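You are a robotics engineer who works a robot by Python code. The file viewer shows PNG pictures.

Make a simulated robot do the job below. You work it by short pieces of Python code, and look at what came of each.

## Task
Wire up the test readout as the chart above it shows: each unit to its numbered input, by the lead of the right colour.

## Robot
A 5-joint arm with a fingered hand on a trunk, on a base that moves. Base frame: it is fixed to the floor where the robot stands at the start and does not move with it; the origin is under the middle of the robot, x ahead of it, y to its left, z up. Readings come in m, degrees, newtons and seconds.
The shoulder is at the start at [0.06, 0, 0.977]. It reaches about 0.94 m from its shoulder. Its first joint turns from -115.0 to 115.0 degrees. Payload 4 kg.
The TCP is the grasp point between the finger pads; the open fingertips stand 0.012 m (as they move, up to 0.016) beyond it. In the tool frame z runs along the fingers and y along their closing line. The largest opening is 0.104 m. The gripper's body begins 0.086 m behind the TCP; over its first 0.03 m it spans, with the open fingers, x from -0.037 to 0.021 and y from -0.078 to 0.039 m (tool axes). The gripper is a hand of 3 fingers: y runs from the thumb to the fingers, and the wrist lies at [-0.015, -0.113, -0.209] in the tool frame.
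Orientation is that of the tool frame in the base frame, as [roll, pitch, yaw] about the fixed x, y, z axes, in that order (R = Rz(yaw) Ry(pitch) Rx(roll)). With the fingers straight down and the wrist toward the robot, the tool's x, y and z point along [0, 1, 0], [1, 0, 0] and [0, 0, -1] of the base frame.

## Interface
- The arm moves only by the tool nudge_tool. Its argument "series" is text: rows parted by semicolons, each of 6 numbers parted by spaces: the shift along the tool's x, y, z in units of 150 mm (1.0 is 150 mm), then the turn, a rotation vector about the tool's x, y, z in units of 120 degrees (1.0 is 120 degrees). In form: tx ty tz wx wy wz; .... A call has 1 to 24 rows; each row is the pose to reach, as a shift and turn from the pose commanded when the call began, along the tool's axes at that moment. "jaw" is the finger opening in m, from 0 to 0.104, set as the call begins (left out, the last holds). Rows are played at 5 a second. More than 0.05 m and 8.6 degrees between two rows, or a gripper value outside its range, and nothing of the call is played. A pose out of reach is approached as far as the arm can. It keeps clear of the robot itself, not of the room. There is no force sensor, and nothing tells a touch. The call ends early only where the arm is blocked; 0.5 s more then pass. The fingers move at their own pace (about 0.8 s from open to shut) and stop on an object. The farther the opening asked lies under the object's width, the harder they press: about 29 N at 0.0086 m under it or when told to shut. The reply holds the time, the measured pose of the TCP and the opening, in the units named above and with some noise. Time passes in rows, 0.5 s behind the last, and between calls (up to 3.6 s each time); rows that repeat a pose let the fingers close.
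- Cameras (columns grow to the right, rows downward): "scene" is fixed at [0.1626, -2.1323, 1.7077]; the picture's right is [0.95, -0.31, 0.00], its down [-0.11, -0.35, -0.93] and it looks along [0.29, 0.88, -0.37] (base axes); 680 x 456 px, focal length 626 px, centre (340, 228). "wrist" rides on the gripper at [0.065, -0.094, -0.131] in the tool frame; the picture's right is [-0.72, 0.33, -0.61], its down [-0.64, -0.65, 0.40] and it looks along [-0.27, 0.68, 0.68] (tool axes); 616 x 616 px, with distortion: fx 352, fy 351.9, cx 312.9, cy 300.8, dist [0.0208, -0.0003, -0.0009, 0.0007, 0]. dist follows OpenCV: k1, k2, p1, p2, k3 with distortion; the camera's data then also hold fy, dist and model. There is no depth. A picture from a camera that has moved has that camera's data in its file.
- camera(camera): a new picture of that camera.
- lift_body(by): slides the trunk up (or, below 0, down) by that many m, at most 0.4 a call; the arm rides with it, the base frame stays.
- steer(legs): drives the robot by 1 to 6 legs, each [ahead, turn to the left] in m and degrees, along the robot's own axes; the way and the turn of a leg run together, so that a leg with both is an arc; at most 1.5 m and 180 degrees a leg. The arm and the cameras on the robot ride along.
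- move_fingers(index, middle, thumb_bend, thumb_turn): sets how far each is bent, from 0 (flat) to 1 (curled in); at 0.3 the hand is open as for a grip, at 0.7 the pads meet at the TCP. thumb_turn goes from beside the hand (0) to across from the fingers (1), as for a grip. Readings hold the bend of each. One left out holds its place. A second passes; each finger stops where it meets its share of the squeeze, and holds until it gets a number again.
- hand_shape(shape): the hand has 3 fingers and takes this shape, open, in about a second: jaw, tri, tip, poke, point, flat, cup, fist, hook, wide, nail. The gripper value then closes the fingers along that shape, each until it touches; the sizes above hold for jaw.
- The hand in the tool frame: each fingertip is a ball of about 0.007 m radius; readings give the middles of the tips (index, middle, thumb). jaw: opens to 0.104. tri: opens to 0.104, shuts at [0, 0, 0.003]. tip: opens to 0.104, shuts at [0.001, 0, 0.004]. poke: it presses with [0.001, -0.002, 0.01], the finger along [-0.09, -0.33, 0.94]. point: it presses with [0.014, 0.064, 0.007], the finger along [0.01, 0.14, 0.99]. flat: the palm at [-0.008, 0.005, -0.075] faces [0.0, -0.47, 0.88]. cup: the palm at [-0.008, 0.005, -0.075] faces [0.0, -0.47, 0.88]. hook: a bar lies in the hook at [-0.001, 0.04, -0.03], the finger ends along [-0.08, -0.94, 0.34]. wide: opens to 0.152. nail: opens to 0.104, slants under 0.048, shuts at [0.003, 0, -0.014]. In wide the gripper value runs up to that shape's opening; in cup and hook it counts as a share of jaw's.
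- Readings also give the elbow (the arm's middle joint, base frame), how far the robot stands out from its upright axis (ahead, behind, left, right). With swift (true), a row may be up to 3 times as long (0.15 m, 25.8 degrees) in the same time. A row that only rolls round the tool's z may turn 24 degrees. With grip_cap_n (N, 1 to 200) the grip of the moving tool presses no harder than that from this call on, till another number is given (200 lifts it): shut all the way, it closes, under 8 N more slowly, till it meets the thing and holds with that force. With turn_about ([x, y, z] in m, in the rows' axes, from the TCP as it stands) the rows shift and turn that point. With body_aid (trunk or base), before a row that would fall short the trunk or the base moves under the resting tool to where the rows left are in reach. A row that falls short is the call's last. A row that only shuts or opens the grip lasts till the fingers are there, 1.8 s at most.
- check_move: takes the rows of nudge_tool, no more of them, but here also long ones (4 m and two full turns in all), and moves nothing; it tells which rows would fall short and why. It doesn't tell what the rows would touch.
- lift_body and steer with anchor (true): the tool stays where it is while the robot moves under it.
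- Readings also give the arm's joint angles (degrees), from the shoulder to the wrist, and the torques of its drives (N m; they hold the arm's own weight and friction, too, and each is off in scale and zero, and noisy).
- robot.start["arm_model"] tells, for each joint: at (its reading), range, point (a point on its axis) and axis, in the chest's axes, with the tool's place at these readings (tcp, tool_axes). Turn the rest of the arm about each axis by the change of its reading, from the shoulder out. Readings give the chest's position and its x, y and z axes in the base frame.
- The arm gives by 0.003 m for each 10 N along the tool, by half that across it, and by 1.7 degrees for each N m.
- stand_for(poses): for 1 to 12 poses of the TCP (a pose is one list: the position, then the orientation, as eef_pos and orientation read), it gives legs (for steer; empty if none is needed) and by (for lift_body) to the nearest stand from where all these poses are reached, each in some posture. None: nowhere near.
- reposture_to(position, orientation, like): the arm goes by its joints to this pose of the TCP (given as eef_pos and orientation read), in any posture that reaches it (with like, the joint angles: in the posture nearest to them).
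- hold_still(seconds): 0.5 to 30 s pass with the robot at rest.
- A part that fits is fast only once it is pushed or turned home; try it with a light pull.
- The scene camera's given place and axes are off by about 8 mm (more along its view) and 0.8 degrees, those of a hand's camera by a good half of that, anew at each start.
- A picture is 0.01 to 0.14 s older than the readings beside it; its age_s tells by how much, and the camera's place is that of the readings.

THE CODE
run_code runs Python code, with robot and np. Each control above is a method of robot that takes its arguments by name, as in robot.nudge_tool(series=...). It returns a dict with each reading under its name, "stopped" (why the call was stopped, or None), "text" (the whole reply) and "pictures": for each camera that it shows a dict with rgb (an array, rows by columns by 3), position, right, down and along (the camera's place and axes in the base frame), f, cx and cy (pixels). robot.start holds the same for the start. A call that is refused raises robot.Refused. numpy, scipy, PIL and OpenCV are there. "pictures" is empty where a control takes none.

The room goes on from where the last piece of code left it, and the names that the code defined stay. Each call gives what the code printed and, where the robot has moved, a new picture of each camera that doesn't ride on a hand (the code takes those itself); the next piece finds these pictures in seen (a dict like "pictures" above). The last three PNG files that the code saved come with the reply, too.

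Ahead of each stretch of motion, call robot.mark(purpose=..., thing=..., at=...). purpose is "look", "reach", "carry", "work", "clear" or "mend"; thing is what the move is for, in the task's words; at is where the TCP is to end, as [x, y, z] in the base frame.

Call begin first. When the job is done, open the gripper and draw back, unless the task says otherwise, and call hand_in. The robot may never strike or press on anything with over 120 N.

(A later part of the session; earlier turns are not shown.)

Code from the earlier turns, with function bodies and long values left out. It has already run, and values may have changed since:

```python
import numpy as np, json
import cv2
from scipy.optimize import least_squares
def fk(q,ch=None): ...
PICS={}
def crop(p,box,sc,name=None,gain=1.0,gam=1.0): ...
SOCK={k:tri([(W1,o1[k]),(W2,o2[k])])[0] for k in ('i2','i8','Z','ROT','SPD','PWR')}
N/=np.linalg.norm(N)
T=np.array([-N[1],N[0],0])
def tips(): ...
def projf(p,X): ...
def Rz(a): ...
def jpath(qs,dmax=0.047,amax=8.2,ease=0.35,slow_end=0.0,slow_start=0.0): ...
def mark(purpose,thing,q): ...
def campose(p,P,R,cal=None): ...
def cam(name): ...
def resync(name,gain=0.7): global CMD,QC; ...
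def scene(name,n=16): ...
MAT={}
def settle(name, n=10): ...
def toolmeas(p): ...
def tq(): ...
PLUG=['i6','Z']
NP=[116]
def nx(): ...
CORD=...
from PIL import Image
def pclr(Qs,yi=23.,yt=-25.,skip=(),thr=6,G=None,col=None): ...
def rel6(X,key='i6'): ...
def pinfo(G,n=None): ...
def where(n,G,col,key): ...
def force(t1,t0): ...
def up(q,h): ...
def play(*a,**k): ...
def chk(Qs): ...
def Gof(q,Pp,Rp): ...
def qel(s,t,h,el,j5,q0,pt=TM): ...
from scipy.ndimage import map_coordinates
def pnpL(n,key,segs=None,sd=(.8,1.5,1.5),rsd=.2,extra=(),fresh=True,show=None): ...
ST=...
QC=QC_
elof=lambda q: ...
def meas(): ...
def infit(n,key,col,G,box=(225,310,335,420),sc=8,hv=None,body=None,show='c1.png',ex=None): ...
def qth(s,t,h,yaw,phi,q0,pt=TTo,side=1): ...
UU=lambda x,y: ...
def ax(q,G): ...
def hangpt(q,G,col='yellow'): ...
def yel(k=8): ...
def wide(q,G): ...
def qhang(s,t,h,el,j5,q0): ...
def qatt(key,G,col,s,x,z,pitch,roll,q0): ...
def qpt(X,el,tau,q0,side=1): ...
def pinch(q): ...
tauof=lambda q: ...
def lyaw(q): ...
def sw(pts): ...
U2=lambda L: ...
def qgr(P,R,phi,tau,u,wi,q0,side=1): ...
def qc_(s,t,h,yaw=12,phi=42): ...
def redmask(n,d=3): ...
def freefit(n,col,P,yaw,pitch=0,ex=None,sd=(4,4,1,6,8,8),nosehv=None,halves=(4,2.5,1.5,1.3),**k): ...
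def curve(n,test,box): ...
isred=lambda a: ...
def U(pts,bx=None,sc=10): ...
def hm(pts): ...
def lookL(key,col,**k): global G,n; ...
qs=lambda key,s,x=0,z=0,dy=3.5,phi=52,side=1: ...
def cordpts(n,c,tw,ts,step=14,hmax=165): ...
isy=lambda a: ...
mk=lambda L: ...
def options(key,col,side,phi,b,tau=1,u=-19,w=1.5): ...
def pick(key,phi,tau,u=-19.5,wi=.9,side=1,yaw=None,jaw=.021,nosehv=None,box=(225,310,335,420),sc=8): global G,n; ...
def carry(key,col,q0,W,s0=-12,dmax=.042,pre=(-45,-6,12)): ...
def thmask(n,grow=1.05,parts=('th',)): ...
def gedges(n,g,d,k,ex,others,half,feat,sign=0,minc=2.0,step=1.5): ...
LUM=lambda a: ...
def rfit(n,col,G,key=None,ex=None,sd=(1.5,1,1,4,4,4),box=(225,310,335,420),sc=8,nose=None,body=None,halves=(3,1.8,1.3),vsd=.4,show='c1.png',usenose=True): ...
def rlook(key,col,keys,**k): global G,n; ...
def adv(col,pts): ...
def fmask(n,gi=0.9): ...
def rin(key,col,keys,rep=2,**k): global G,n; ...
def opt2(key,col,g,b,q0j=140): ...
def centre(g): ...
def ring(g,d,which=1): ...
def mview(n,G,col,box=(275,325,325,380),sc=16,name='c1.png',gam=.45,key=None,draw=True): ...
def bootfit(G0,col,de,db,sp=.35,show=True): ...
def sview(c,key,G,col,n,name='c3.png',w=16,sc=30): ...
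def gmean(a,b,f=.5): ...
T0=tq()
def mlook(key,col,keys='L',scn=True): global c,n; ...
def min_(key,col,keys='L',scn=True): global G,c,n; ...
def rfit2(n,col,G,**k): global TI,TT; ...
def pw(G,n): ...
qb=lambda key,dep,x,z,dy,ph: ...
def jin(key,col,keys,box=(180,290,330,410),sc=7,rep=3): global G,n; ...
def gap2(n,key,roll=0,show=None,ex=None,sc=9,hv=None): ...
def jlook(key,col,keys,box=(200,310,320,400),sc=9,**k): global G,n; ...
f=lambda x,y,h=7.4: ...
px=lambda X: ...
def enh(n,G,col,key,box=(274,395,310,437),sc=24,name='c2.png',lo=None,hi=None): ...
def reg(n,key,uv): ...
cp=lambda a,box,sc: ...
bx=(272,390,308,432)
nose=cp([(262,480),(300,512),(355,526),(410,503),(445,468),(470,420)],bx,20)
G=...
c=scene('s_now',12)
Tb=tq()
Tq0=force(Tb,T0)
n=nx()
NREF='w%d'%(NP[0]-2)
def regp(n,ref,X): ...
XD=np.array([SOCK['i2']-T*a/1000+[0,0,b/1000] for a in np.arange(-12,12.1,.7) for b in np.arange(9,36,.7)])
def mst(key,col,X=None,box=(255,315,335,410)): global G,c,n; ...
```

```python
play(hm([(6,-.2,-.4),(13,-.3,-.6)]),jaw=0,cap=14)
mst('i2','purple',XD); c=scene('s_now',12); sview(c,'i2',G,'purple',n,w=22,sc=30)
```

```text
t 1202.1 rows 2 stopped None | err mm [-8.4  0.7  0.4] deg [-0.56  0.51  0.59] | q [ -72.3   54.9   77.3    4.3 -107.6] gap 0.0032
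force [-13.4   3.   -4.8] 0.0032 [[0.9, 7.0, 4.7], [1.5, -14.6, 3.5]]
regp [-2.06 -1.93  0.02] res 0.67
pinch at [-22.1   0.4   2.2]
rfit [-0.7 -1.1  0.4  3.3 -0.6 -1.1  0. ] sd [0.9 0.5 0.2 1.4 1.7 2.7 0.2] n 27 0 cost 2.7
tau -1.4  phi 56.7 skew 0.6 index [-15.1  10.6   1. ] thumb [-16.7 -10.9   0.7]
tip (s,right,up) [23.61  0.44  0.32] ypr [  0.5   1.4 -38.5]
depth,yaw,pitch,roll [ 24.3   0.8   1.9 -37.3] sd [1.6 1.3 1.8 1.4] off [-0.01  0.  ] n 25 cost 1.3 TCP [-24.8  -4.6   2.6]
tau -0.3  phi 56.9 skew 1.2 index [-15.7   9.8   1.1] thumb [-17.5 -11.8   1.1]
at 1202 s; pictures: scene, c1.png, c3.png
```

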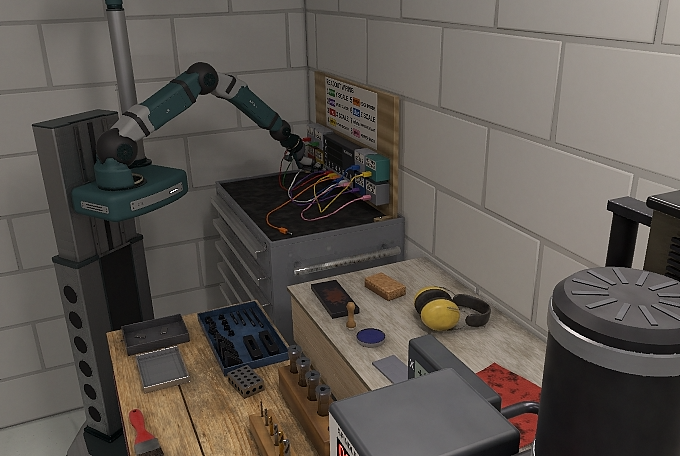

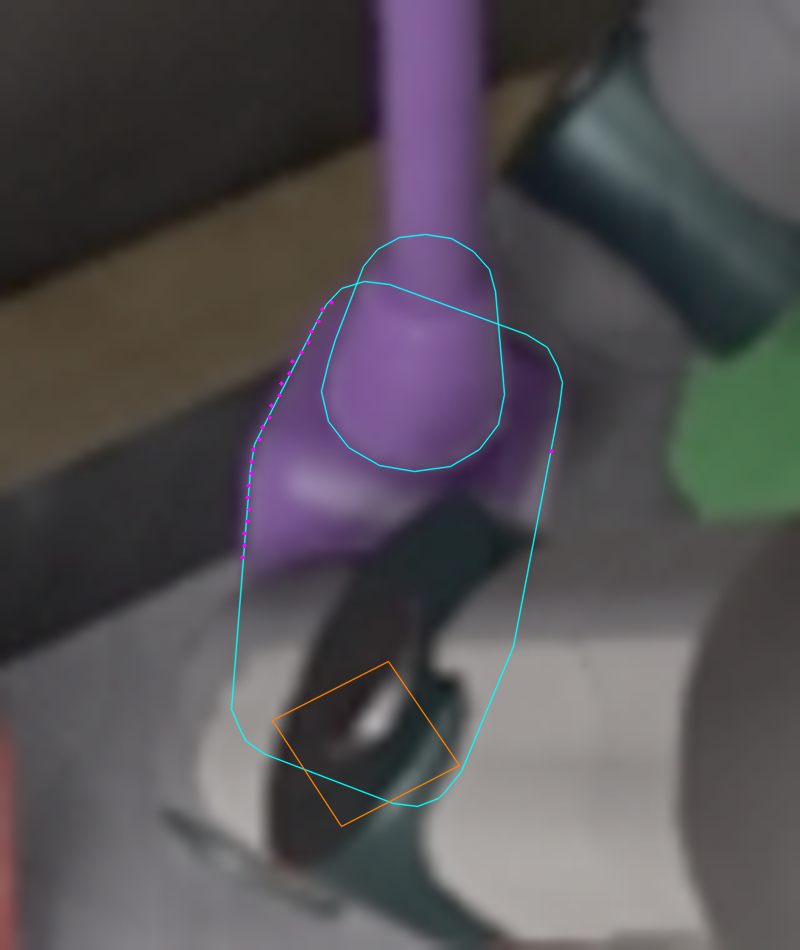

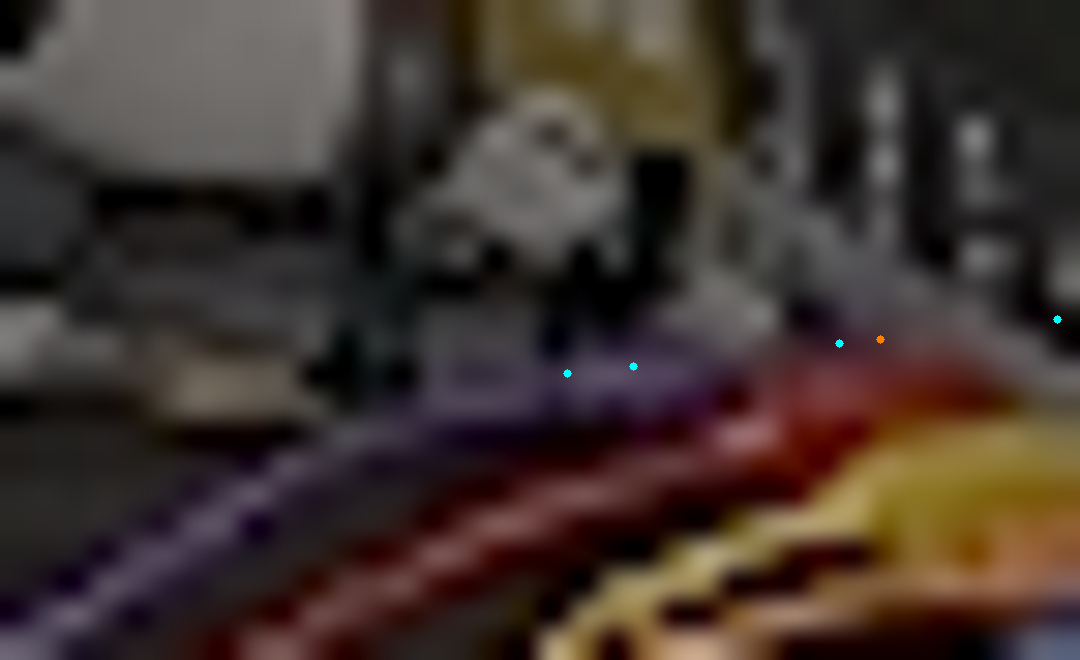

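```python
XD=np.array([SOCK['i2']-T*a/1000+[0,0,b/1000] for a in np.arange(-4,12.1,.7) for b in np.arange(20,36,.7)]+[SOCK['i2']-T*a/1000+[0,0,b/1000] for a in np.arange(20,42,.7) for b in np.arange(17,36,.7)])
print(projf(cam(NREF),XD).min(0),projf(cam(NREF),XD).max(0)); regp(n,NREF,XD); where(n,G,'purple','i2')
play(hm([(1,-.8,-1.3),(5,-1,-1.6)]),jaw=0,cap=14)
mst('i2','purple',XD); c=scene('s_now',12); sview(c,'i2',G,'purple',n,w=22,sc=30)
crop(PICS[n],(180,270,400,490),5,gam=.6).save('c2.png')
```

```text
[236.2532 452.6849] [330.804  527.0177]
regp [-0.7  -1.45 -0.33] res 0.19
tip (s,right,up) [25.62 -0.81 -1.17] ypr [  0.8   1.9 -37.3]
t 1202.8 rows 2 stopped None | err mm [-10.6   0.3   0.3] deg [-0.61  0.6   0.64] | q [ -72.3   55.7   76.2    4.8 -107.7] gap 0.0035
force [-15.9   5.3  -3.8] 0.0035 [[1.9, 5.6, 3.8], [1.6, -15.1, 3.8]]
regp [ 0.02 -1.33 -0.12] res 0.26
pinch at [-17.6   0.2   1.1]
rfit [-0.7 -1.8 -0.1 -1.6 -0.6  0.1  0.1] sd [0.9 0.5 0.2 1.4 2.  2.7 0.2] n 25 0 cost 3.1
tau -1.9  phi 56.3 skew 1.3 index [-16.3  10.2   1. ] thumb [-16.6 -10.5   0.6]
tip (s,right,up) [28.59 -0.39 -0.94] ypr [  1.2   1.6 -39. ]
depth,yaw,pitch,roll [ 27.8   2.6   2.4 -38.9] sd [1.2 1.2 1.7 1.2] off [-0.    0.01] n 26 cost 2.1 TCP [-19.8  -5.8   1.1]
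tau -1.8  phi 56.1 skew 2.9 index [-15.2  10.6   0.9] thumb [-16.1 -10.    0.4]
at 1203 s; pictures: scene, c1.png, c3.png, c2.png
```

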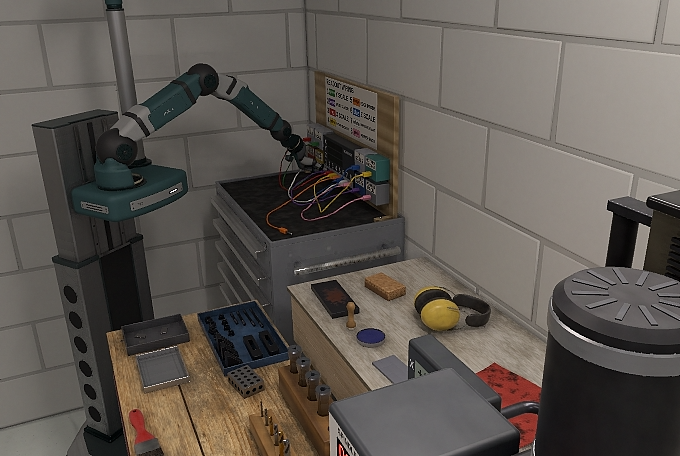

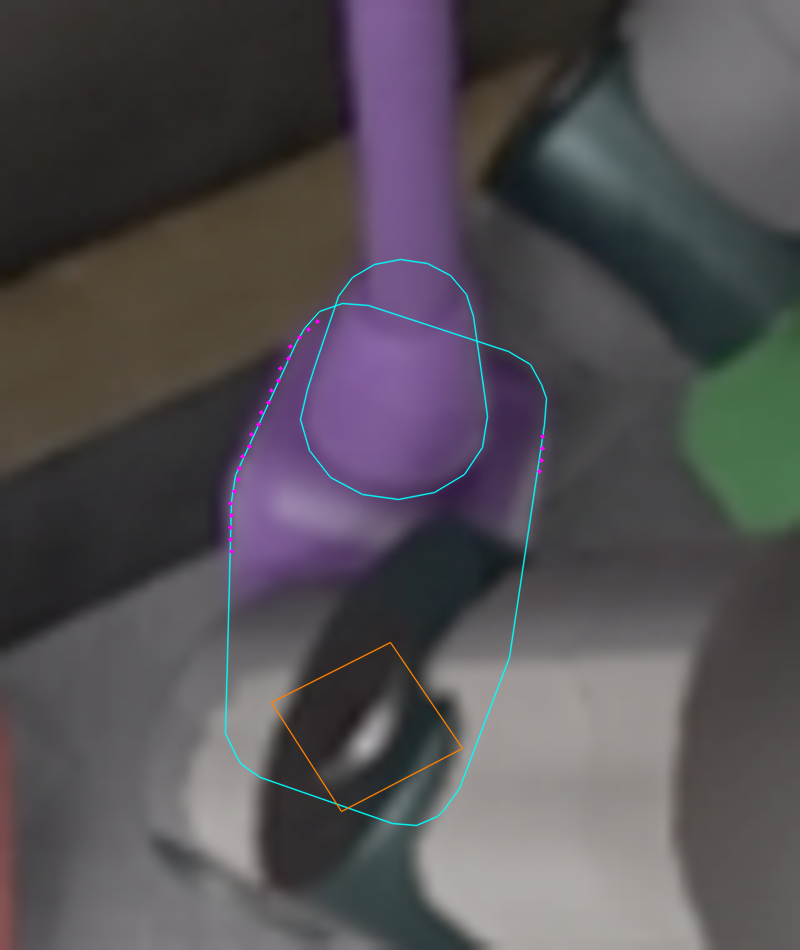

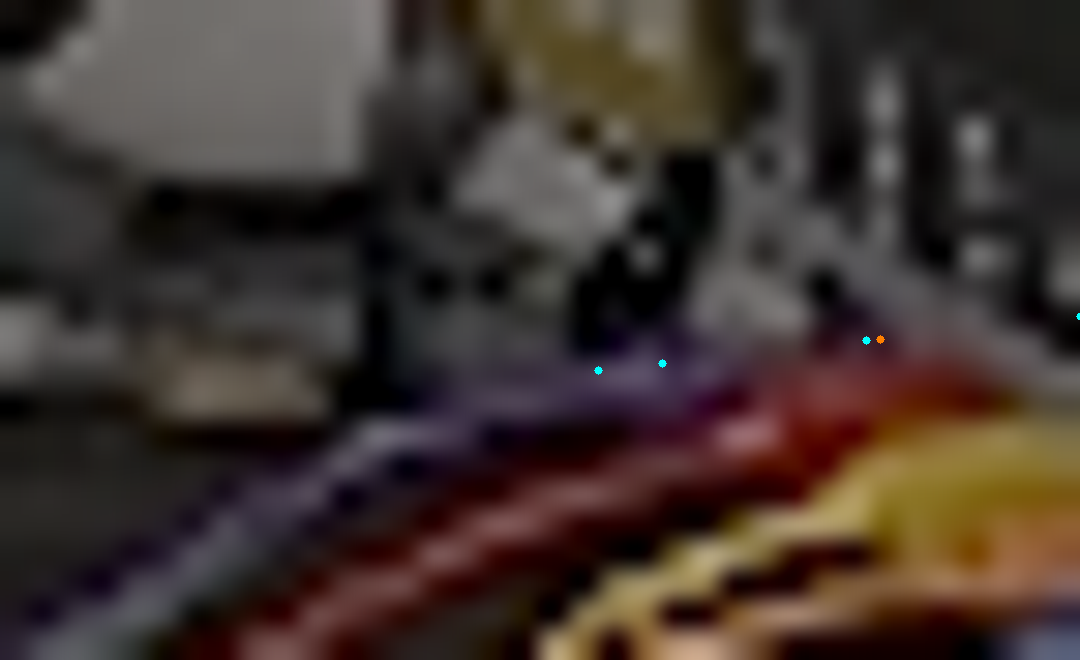

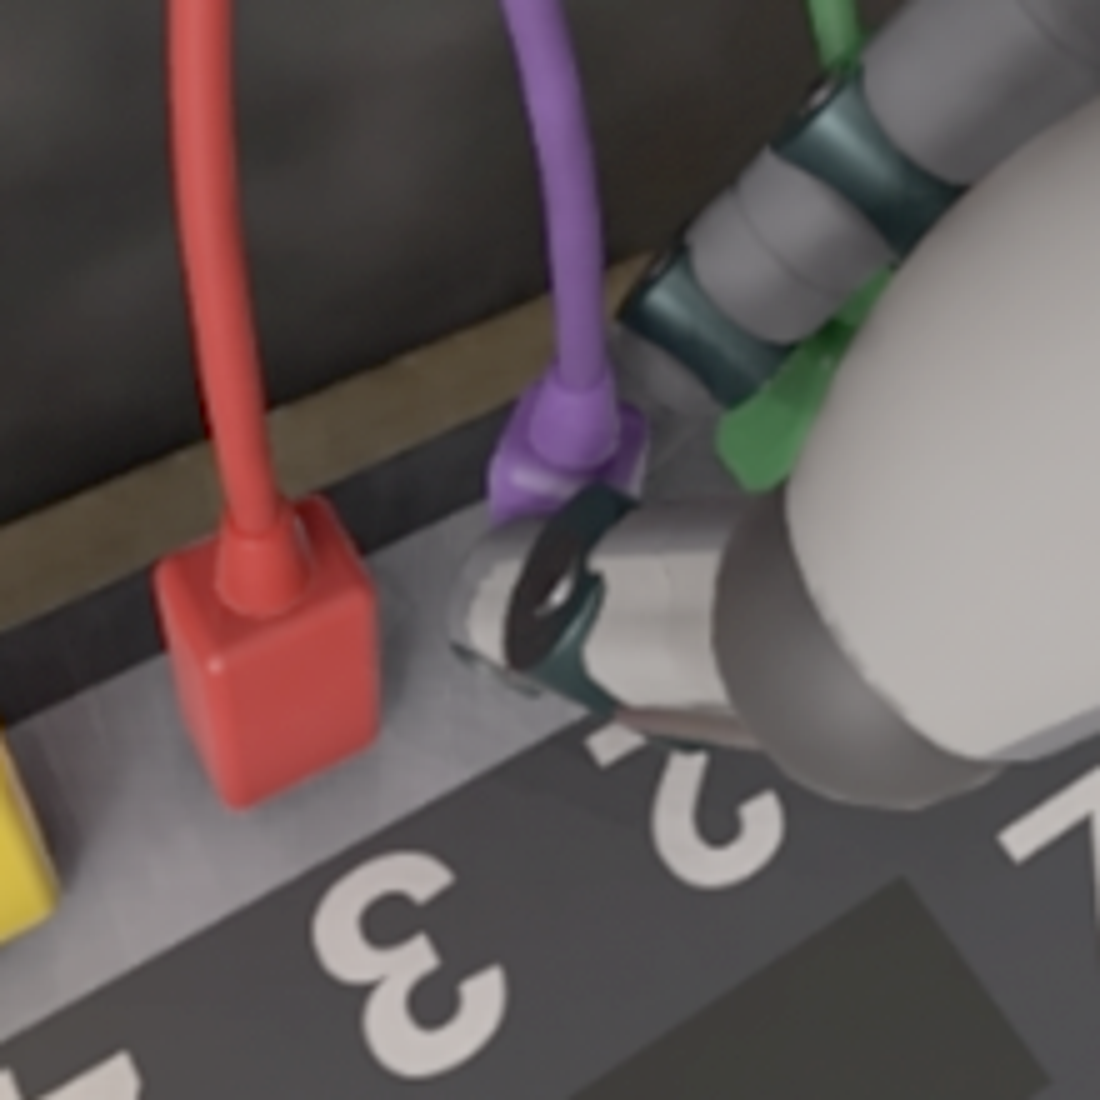

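```python
play(hm([(.5,-.8,-1.4),(2.5,-.8,-1.6)]),jaw=0,cap=14)
mst('i2','purple',XD); c=scene('s_now',12); sview(c,'i2',G,'purple',n,w=22,sc=30)
```

```text
t 1203.6 rows 2 stopped None | err mm [-11.1  -0.5   1.3] deg [-0.55  0.52  0.69] | q [ -72.3   56.    75.7    4.9 -107.7] gap 0.0038
force [-17.8   7.5  -1.7] 0.0038 [[2.1, 5.3, 3.9], [0.7, -15.5, 4.2]]
regp [-0.9 -1.4 -0.6] res 0.27
pinch at [-16.6  -0.2   0.5]
rfit [ 0.1 -0.3 -0.2  0.4  0.5 -0.3  0. ] sd [0.9 0.5 0.2 1.4 1.6 2.6 0.2] n 29 0 cost 3.2
tau -1.4  phi 56.6 skew 2.6 index [-15.4  10.6   0.8] thumb [-15.3 -10.2   1.2]
tip (s,right,up) [28.51 -1.11 -2.08] ypr [  2.2   2.5 -38.5]
depth,yaw,pitch,roll [ 27.6   2.9   1.8 -38.7] sd [1.2 1.1 1.6 1.1] off [-0.03 -0.02] n 30 cost 3.0 TCP [-19.2  -6.3   0.2]
tau -1.7  phi 55.7 skew 2.8 index [-14.4  11.2   0.5] thumb [-14.4  -9.6   0.9]
at 1204 s; pictures: scene, c1.png, c3.png
```

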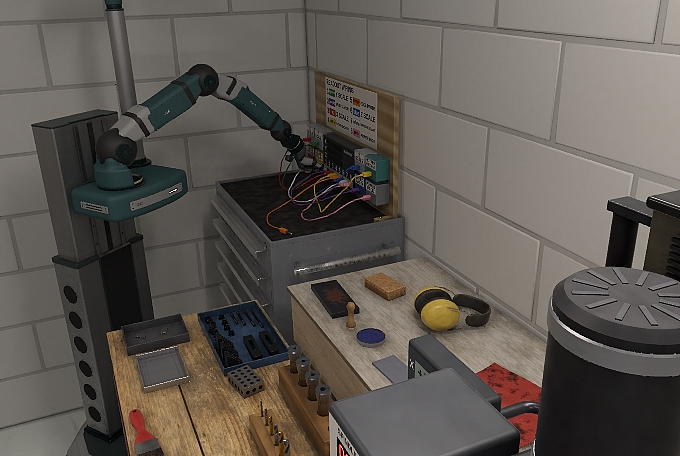

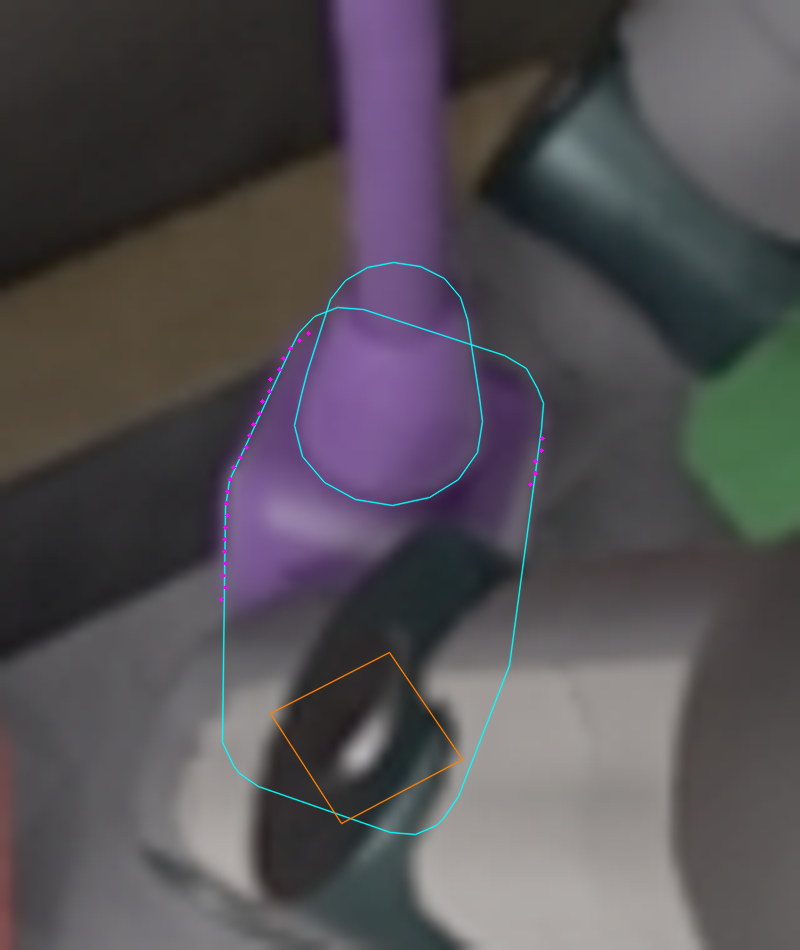

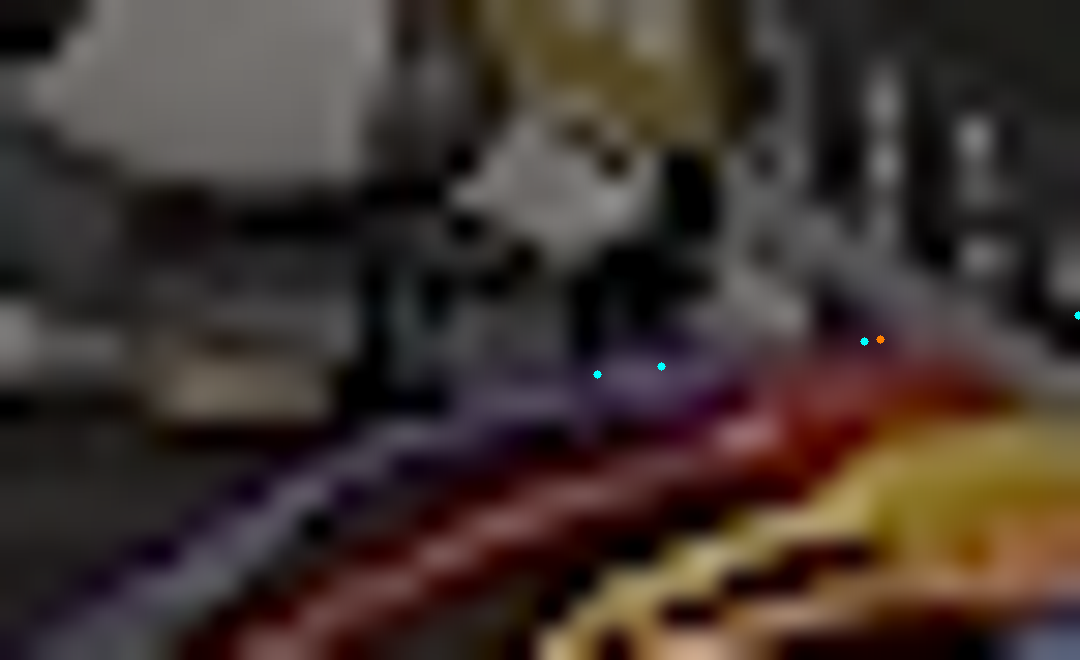

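```python
Qp=hm([(-6,.3,.5),(-12,.6,1),(-17,.6,1)])
mark('work','purple plug in input 2, light pull',Qp[-1])
play(Qp,jaw=0,cap=12)
mst('i2','purple',XD)
```

```text
t 1204.4 rows 3 stopped None | err mm [1.5 0.6 2. ] deg [-0.06 -0.    0.19] | q [ -72.3   54.5   78.3    3.  -107.2] gap 0.0017
settled after 3
force [ 6.8  3.7 -0.2] 0.0017 [[0.8, 6.6, 4.1], [-0.9, -14.4, 4.2]]
regp [ 0.17 -1.08 -0.06] res 0.24
pinch at [-18.1  -1.1   1.6]
rfit [ 2.   1.   0.6 -0.9  1.5  1.4 -0. ] sd [0.9 0.5 0.2 1.3 1.6 2.6 0.2] n 29 0 cost 5.9
tau -2.6  phi 57.2 skew 4.1 index [-15.2  11.3   1.1] thumb [-15.7  -9.7   1.5]
tip (s,right,up) [27.08 -1.81 -1.64] ypr [  2.7   3.4 -39. ]
depth,yaw,pitch,roll [ 27.4   1.8   3.5 -39.5] sd [1.3 1.4 1.7 1.2] off [0.03 0.02] n 29 cost 4.0 TCP [-21.6  -5.6   1.1]
tau -3.1  phi 57.8 skew 3.4 index [-15.6  11.5   1.3] thumb [-15.9  -9.5   1.5]
at 1204 s; pictures: scene, c1.png
```

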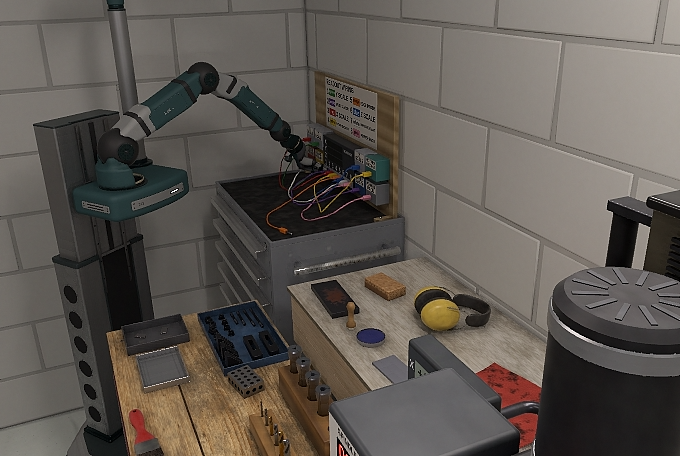

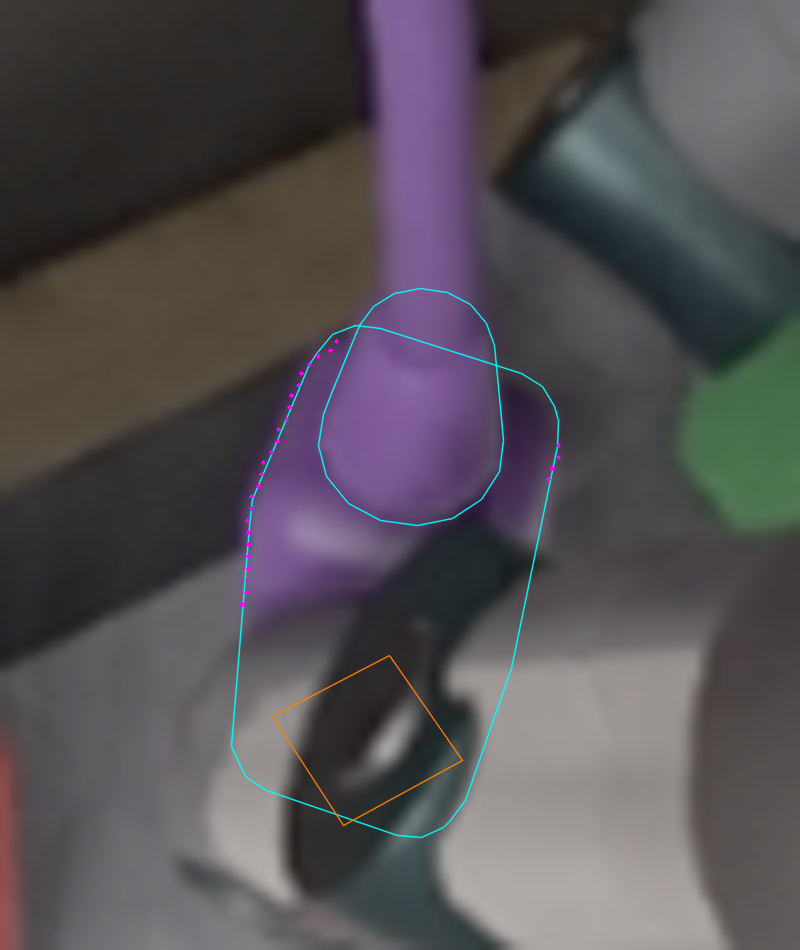

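```python
Qr=hm([(3.5,1.5,.8),(2,3,2),(-14,3,3),(-34,0,10),(-52,-5,34)])
print([c_[:3] for c_ in pclr(Qr[1:],14.5,-15.5,thr=2,skip=tuple(MAT))])
mark('clear','purple plug in input 2',Qr[-1])
play(Qr,jaw=.016,cap=5); PLUG.append('i2')
n=nx(); settle(n); XD2=np.array([SOCK['i2']-T*a/1000+[0,0,b/1000] for a in np.arange(-12,42,.7) for b in np.arange(17,36,.7)]); print(projf(cam(n),XD2).min(0),projf(cam(n),XD2).max(0)); regp(n,NREF,XD)
for k,r_ in (('i2',-39),('i3',0),('i4',0),('i1',0),('i5',59)):
    try: gap2(n,k,r_,show='c1.png' if k=='i2' else None)
    except Exception as e: print(k,e)
Image.fromarray(PICS[n]['rgb'].astype(np.uint8)).resize((1232,1232),Image.LANCZOS).save('c3.png')
c=scene('s_p2',16); box=(235,125,385,250); crop(dict(rgb=c['rgb']),box,9,gam=.6).save('c2.png')
```

```text
[(-4.6, 'idx2', '~green i1'), (-3.0, 'idx3', '~green i1'), (-1.9, 'idx1', 'in i1'), (-1.7, 'idx2', 'in i1'), (1.7, 'idx1', '~green i1')]
t 1205.8 rows 5 stopped None | err mm [-0.4  0.8  2.9] deg [-0.1  -0.12  0.2 ] | q [ -74.1   44.    92.4   -0.6 -106. ] gap 0.0181
[199.3106 406.5604] [292.4408 478.6946]
regp [ 0.05 -0.73 -1.03] res 0.07
i2 gap -0.5 [-0. -0.] [  0.8  -0.1 -38.5] n 60 rms 0.41
i3 gap 0.6 [-0.1 -0. ] [0.5 0.1 2.5] n 73 rms 0.33
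i4 gap 1.0 [ 0.5 -0. ] [0.9 0.4 0.7] n 76 rms 0.49
i1 gap 2.9 [-0.1  0.1] [-1.1  0.3 -2.2] n 37 rms 0.22
i5 gap 0.5 [-0.3  0. ] [-1.2  1.4 63.6] n 84 rms 0.35
at 1206 s; pictures: scene, c1.png, c3.png, c2.png
```

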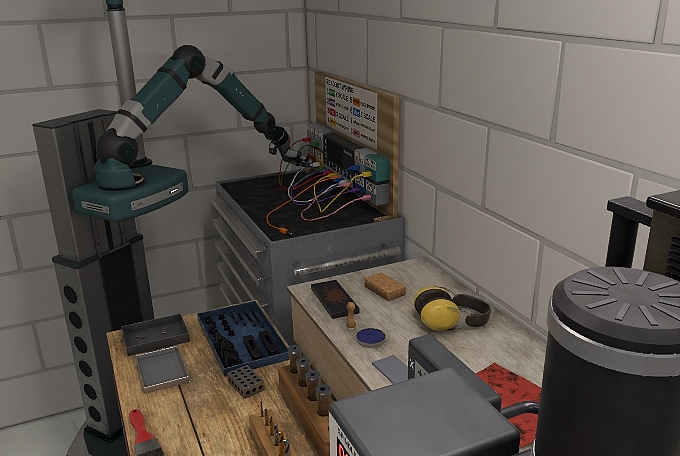

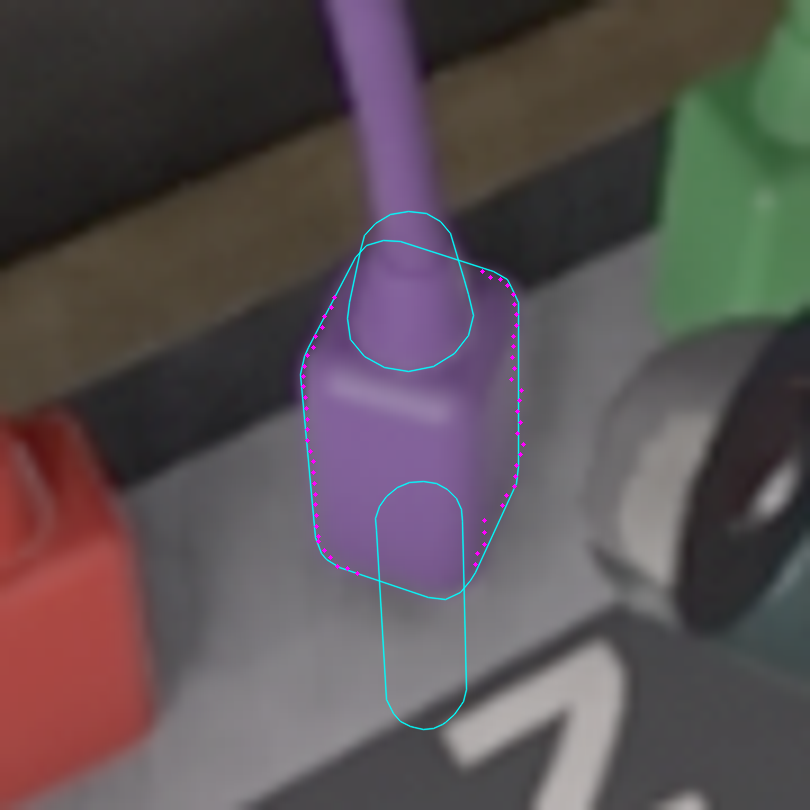

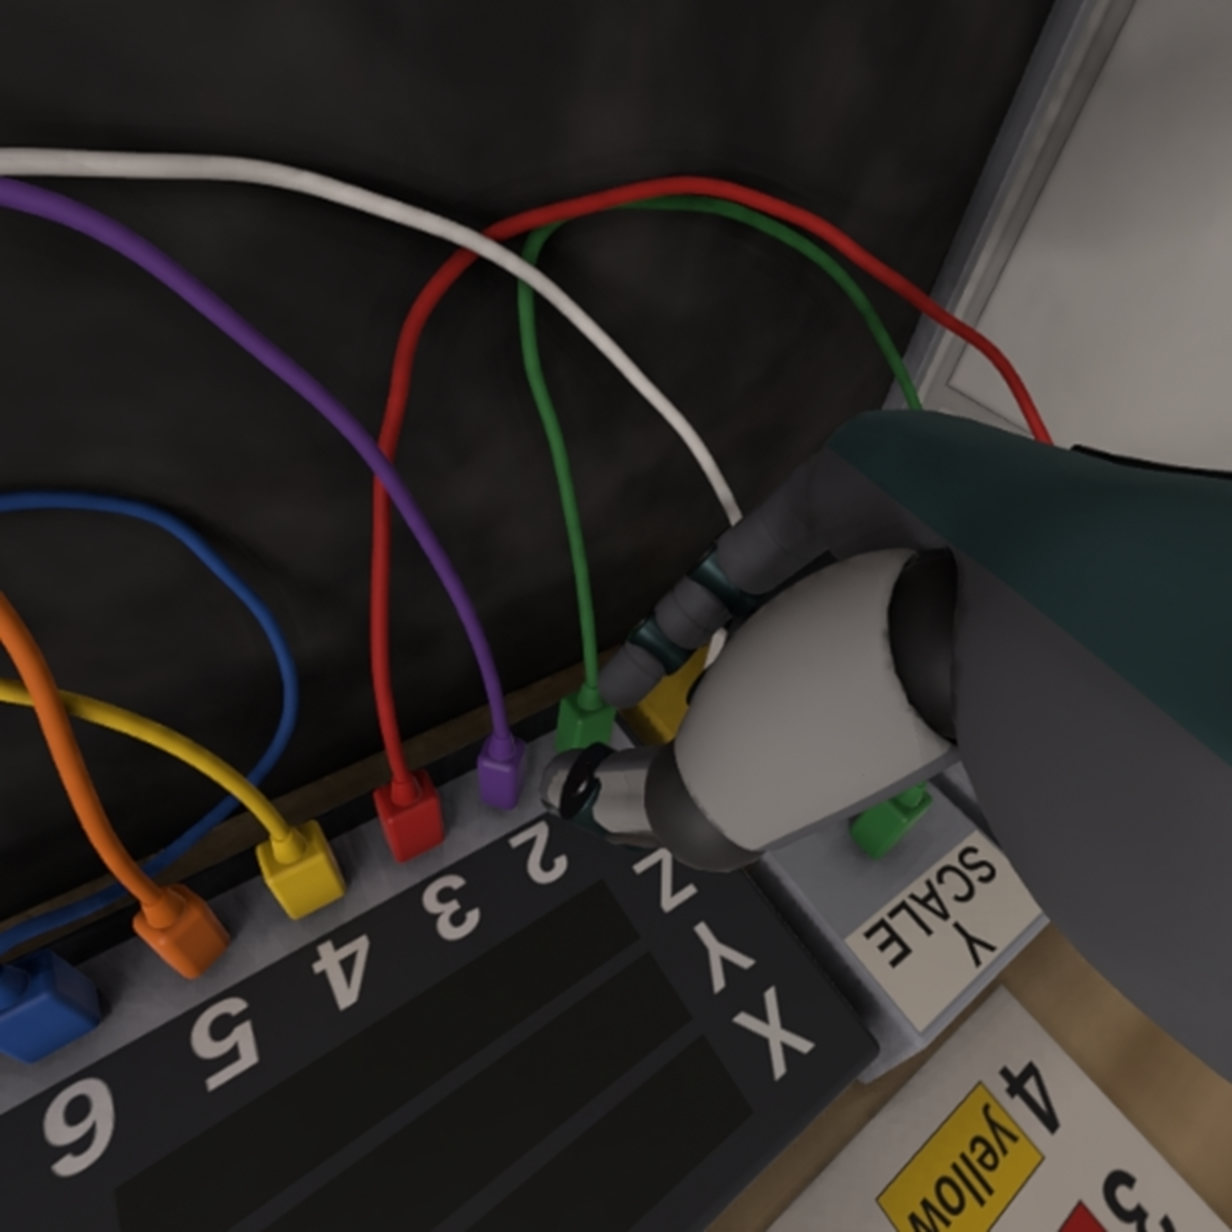

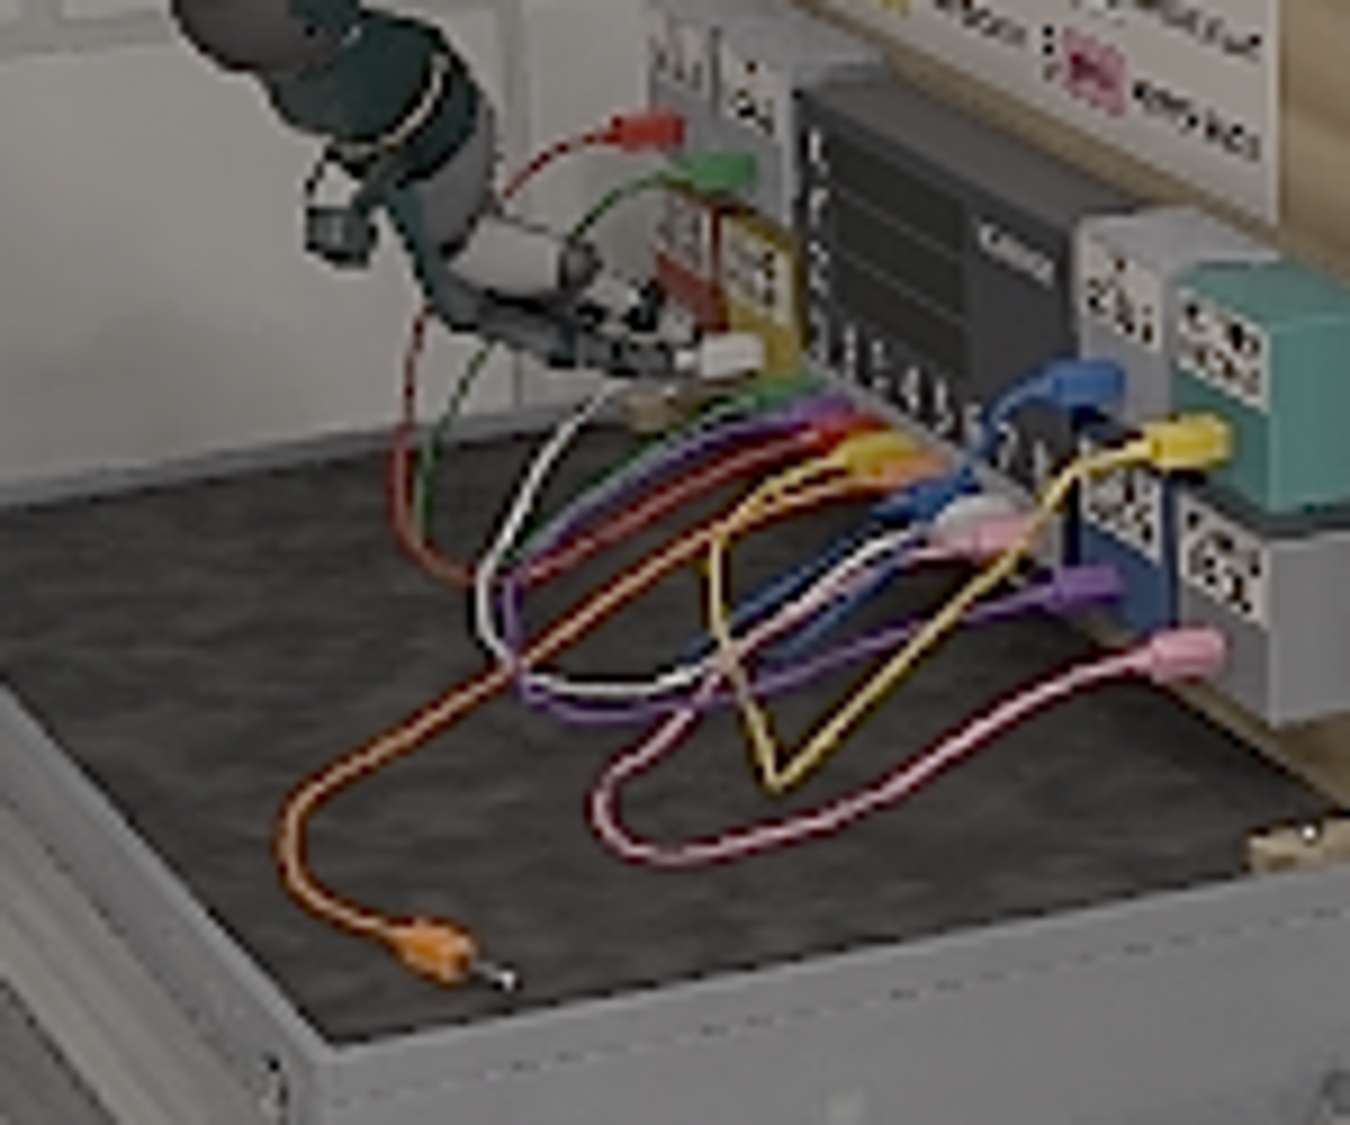

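```python
box=(308,160,336,178); A=[np.array(crop(dict(rgb=PICS[k]['rgb']),box,25,gam=.7)) for k in ('s_o1','s_p2')]
Image.fromarray(np.hstack(A)).save('c1.png')
for k in ('s_o1','s_p2'):
    a=PICS[k]['rgb'][164:171,314:330].astype(float); g_=np.clip(a[...,1]-(a[...,0]+a[...,2])/2,0,None); print(k,g_[1:4].mean(0).round(0))
gap2(n,'i1',0,show='c2.png')
resync(n,1); P_,y_=MAT['orangeR']
CORD['purple']=mk([(-.037,-.321,.07),(-.09,-.305,.055),(-.15,-.275,.035),(-.19,-.23,.02),(-.195,-.17,.025),(-.17,-.12,.03),(-.11,-.08,.05),(-.037,-.066,.07)])
for ph in (48,52,56):
    qP=qgr(P_,Rz(y_),ph,1.5,-20.5,.3,[-39,47,142,-74,-69],side=-1); pinfo(Gof(qP,P_,Rz(y_))); print(qP.round(0),[c_[:3] for c_ in pclr([qP],17,-18,thr=3,skip=('orangeR',))])
qP=qgr(P_,Rz(y_),53,1.5,-20.5,.3,qP,side=-1); qH=up(qP,24)
a=qel(-.14,-.10,165,elof(QC),-100,QC); b=qel(-.25,-.27,150,elof(QC)-5,-82,a)
Qs=jpath([QC,a,b,up(qP,62),qH],dmax=.045,slow_end=.012); print(len(Qs),pclr(Qs,19,-20,thr=6)); print(np.array(Qs).round(0)[::2]); print(chk(Qs)[:50])
```

```text
s_o1 [ 1.  0.  0.  2.  4.  9. 12. 14. 14. 13. 11.  8.  4.  1.  0.  0.]
s_p2 [ 0.  0.  0.  1.  3.  8. 12. 15. 16. 14. 10.  6.  2.  0.  0.  0.]
i1 gap 2.9 [-0.1  0.1] [-1.1  0.3 -2.2] n 37 rms 0.22
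tau 1.5  phi 48.0 skew -11.9 index [-23.1  17.    0.6] thumb [-17.4 -15.2   2.2]
[-39.  42. 141. -59. -63.] [(0.4, 'idx1', 'mat'), (1.0, 'th1', 'mat')]
tau 1.5  phi 52.0 skew -13.8 index [-23.7  16.9   0.7] thumb [-17.  -15.1   2.2]
[-40.  44. 141. -64. -66.] [(0.4, 'idx1', 'mat'), (1.0, 'th1', 'mat')]
tau 1.5  phi 56.0 skew -15.4 index [-24.1  16.8   0.7] thumb [-16.6 -15.    2.1]
[-40.  46. 141. -70. -69.] [(0.4, 'idx1', 'mat'), (1.0, 'th1', 'mat')]
14 []
[[ -74.   41.   96.   -1. -105.]
 [ -72.   28.  109.   -1. -100.]
 [ -67.   20.  123.   -6.  -93.]
 [ -60.   15.  134.  -16.  -85.]
 [ -51.   16.  140.  -29.  -77.]
 [ -43.   24.  144.  -46.  -69.]
 [ -40.   38.  144.  -61.  -67.]]
every row is in reach
fingertips at the last pose,
at 1206 s; pictures: scene, c1.png, c2.png
```

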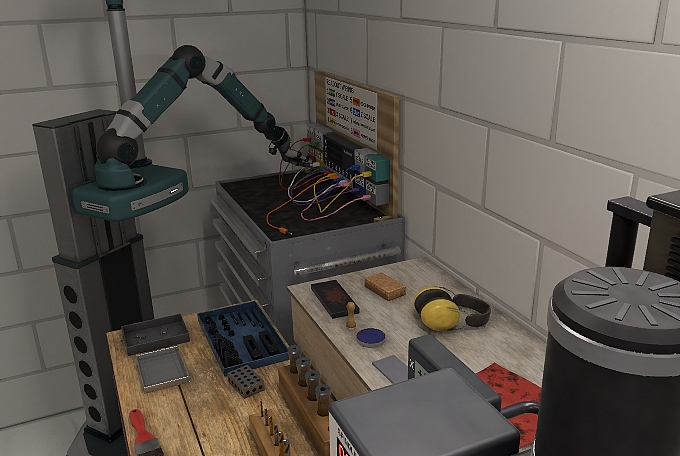

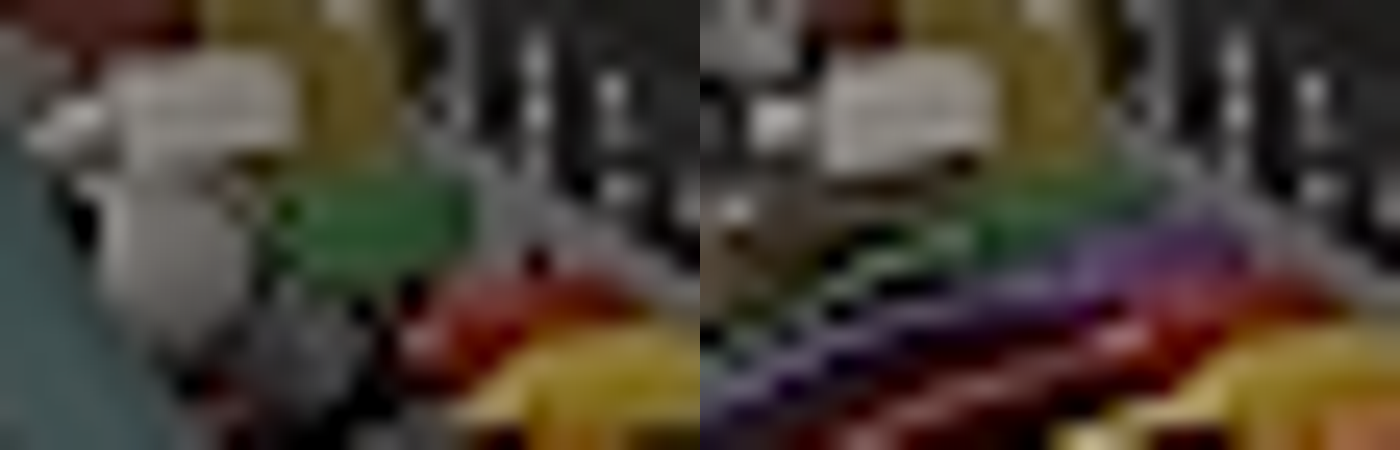

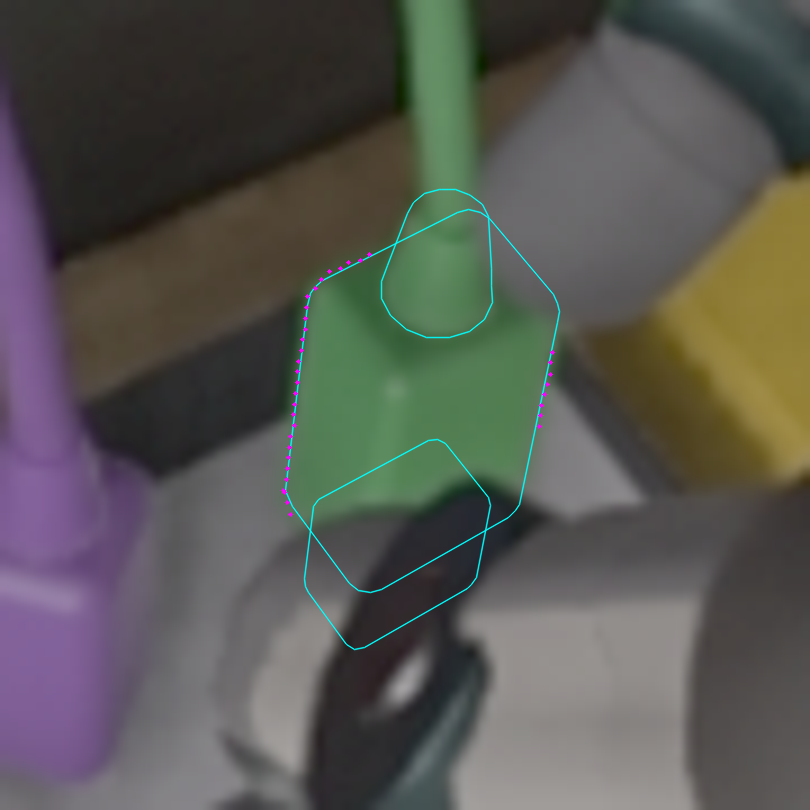

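```python
for i in range(5): print(i,projf(campose(PICS[n],*fk(Qs[i])),np.array([SOCK['i1'],SOCK['i1']-N*.028,SOCK['HND']])).round(0).tolist())
mark('reach','orange lead, right plug',qP)
play(Qs[:2],jaw=.021,cap=6.5)
n=nx(); settle(n,16); regp(n,NREF,XD)
for k,r_ in (('i1',0),('i2',-39),('i3',0),('i4',0)):
    try: gap2(n,k,r_,show='c1.png' if k=='i1' else None)
    except Exception as e: print(k,e)
crop(PICS[n],(170,300,330,440),7,gam=.6).save('c3.png')
```

```text
0 [[281.0, 361.0], [283.0, 339.0], [350.0, 326.0]]
1 [[278.0, 341.0], [278.0, 321.0], [338.0, 309.0]]
2 [[297.0, 341.0], [297.0, 324.0], [348.0, 309.0]]
3 [[329.0, 336.0], [328.0, 321.0], [373.0, 303.0]]
4 [[358.0, 316.0], [357.0, 302.0], [396.0, 281.0]]
t 1206.7 rows 2 stopped None | err mm [-1.7  1.8  0.7] deg [-0.11  0.07  0.39] | q [ -73.6   33.4  102.1   -0.6 -103.1] gap 0.0213
settled after 2
regp [ 0.36 -0.89 -0.89] res 0.17
i1 gap 2.1 [-0.1  0.1] [-1.   0.6  1. ] n 46 rms 0.17
i2 gap 0.1 [ 0.2 -0.1] [  0.5   0.1 -40.7] n 44 rms 0.50
i3 gap 0.6 [ 0. -0.] [0.6 0.2 1.5] n 55 rms 0.31
i4 gap 0.7 [ 0.3 -0.1] [1.6 0.  2.1] n 62 rms 0.38
at 1207 s; pictures: scene, c1.png, c3.png
```

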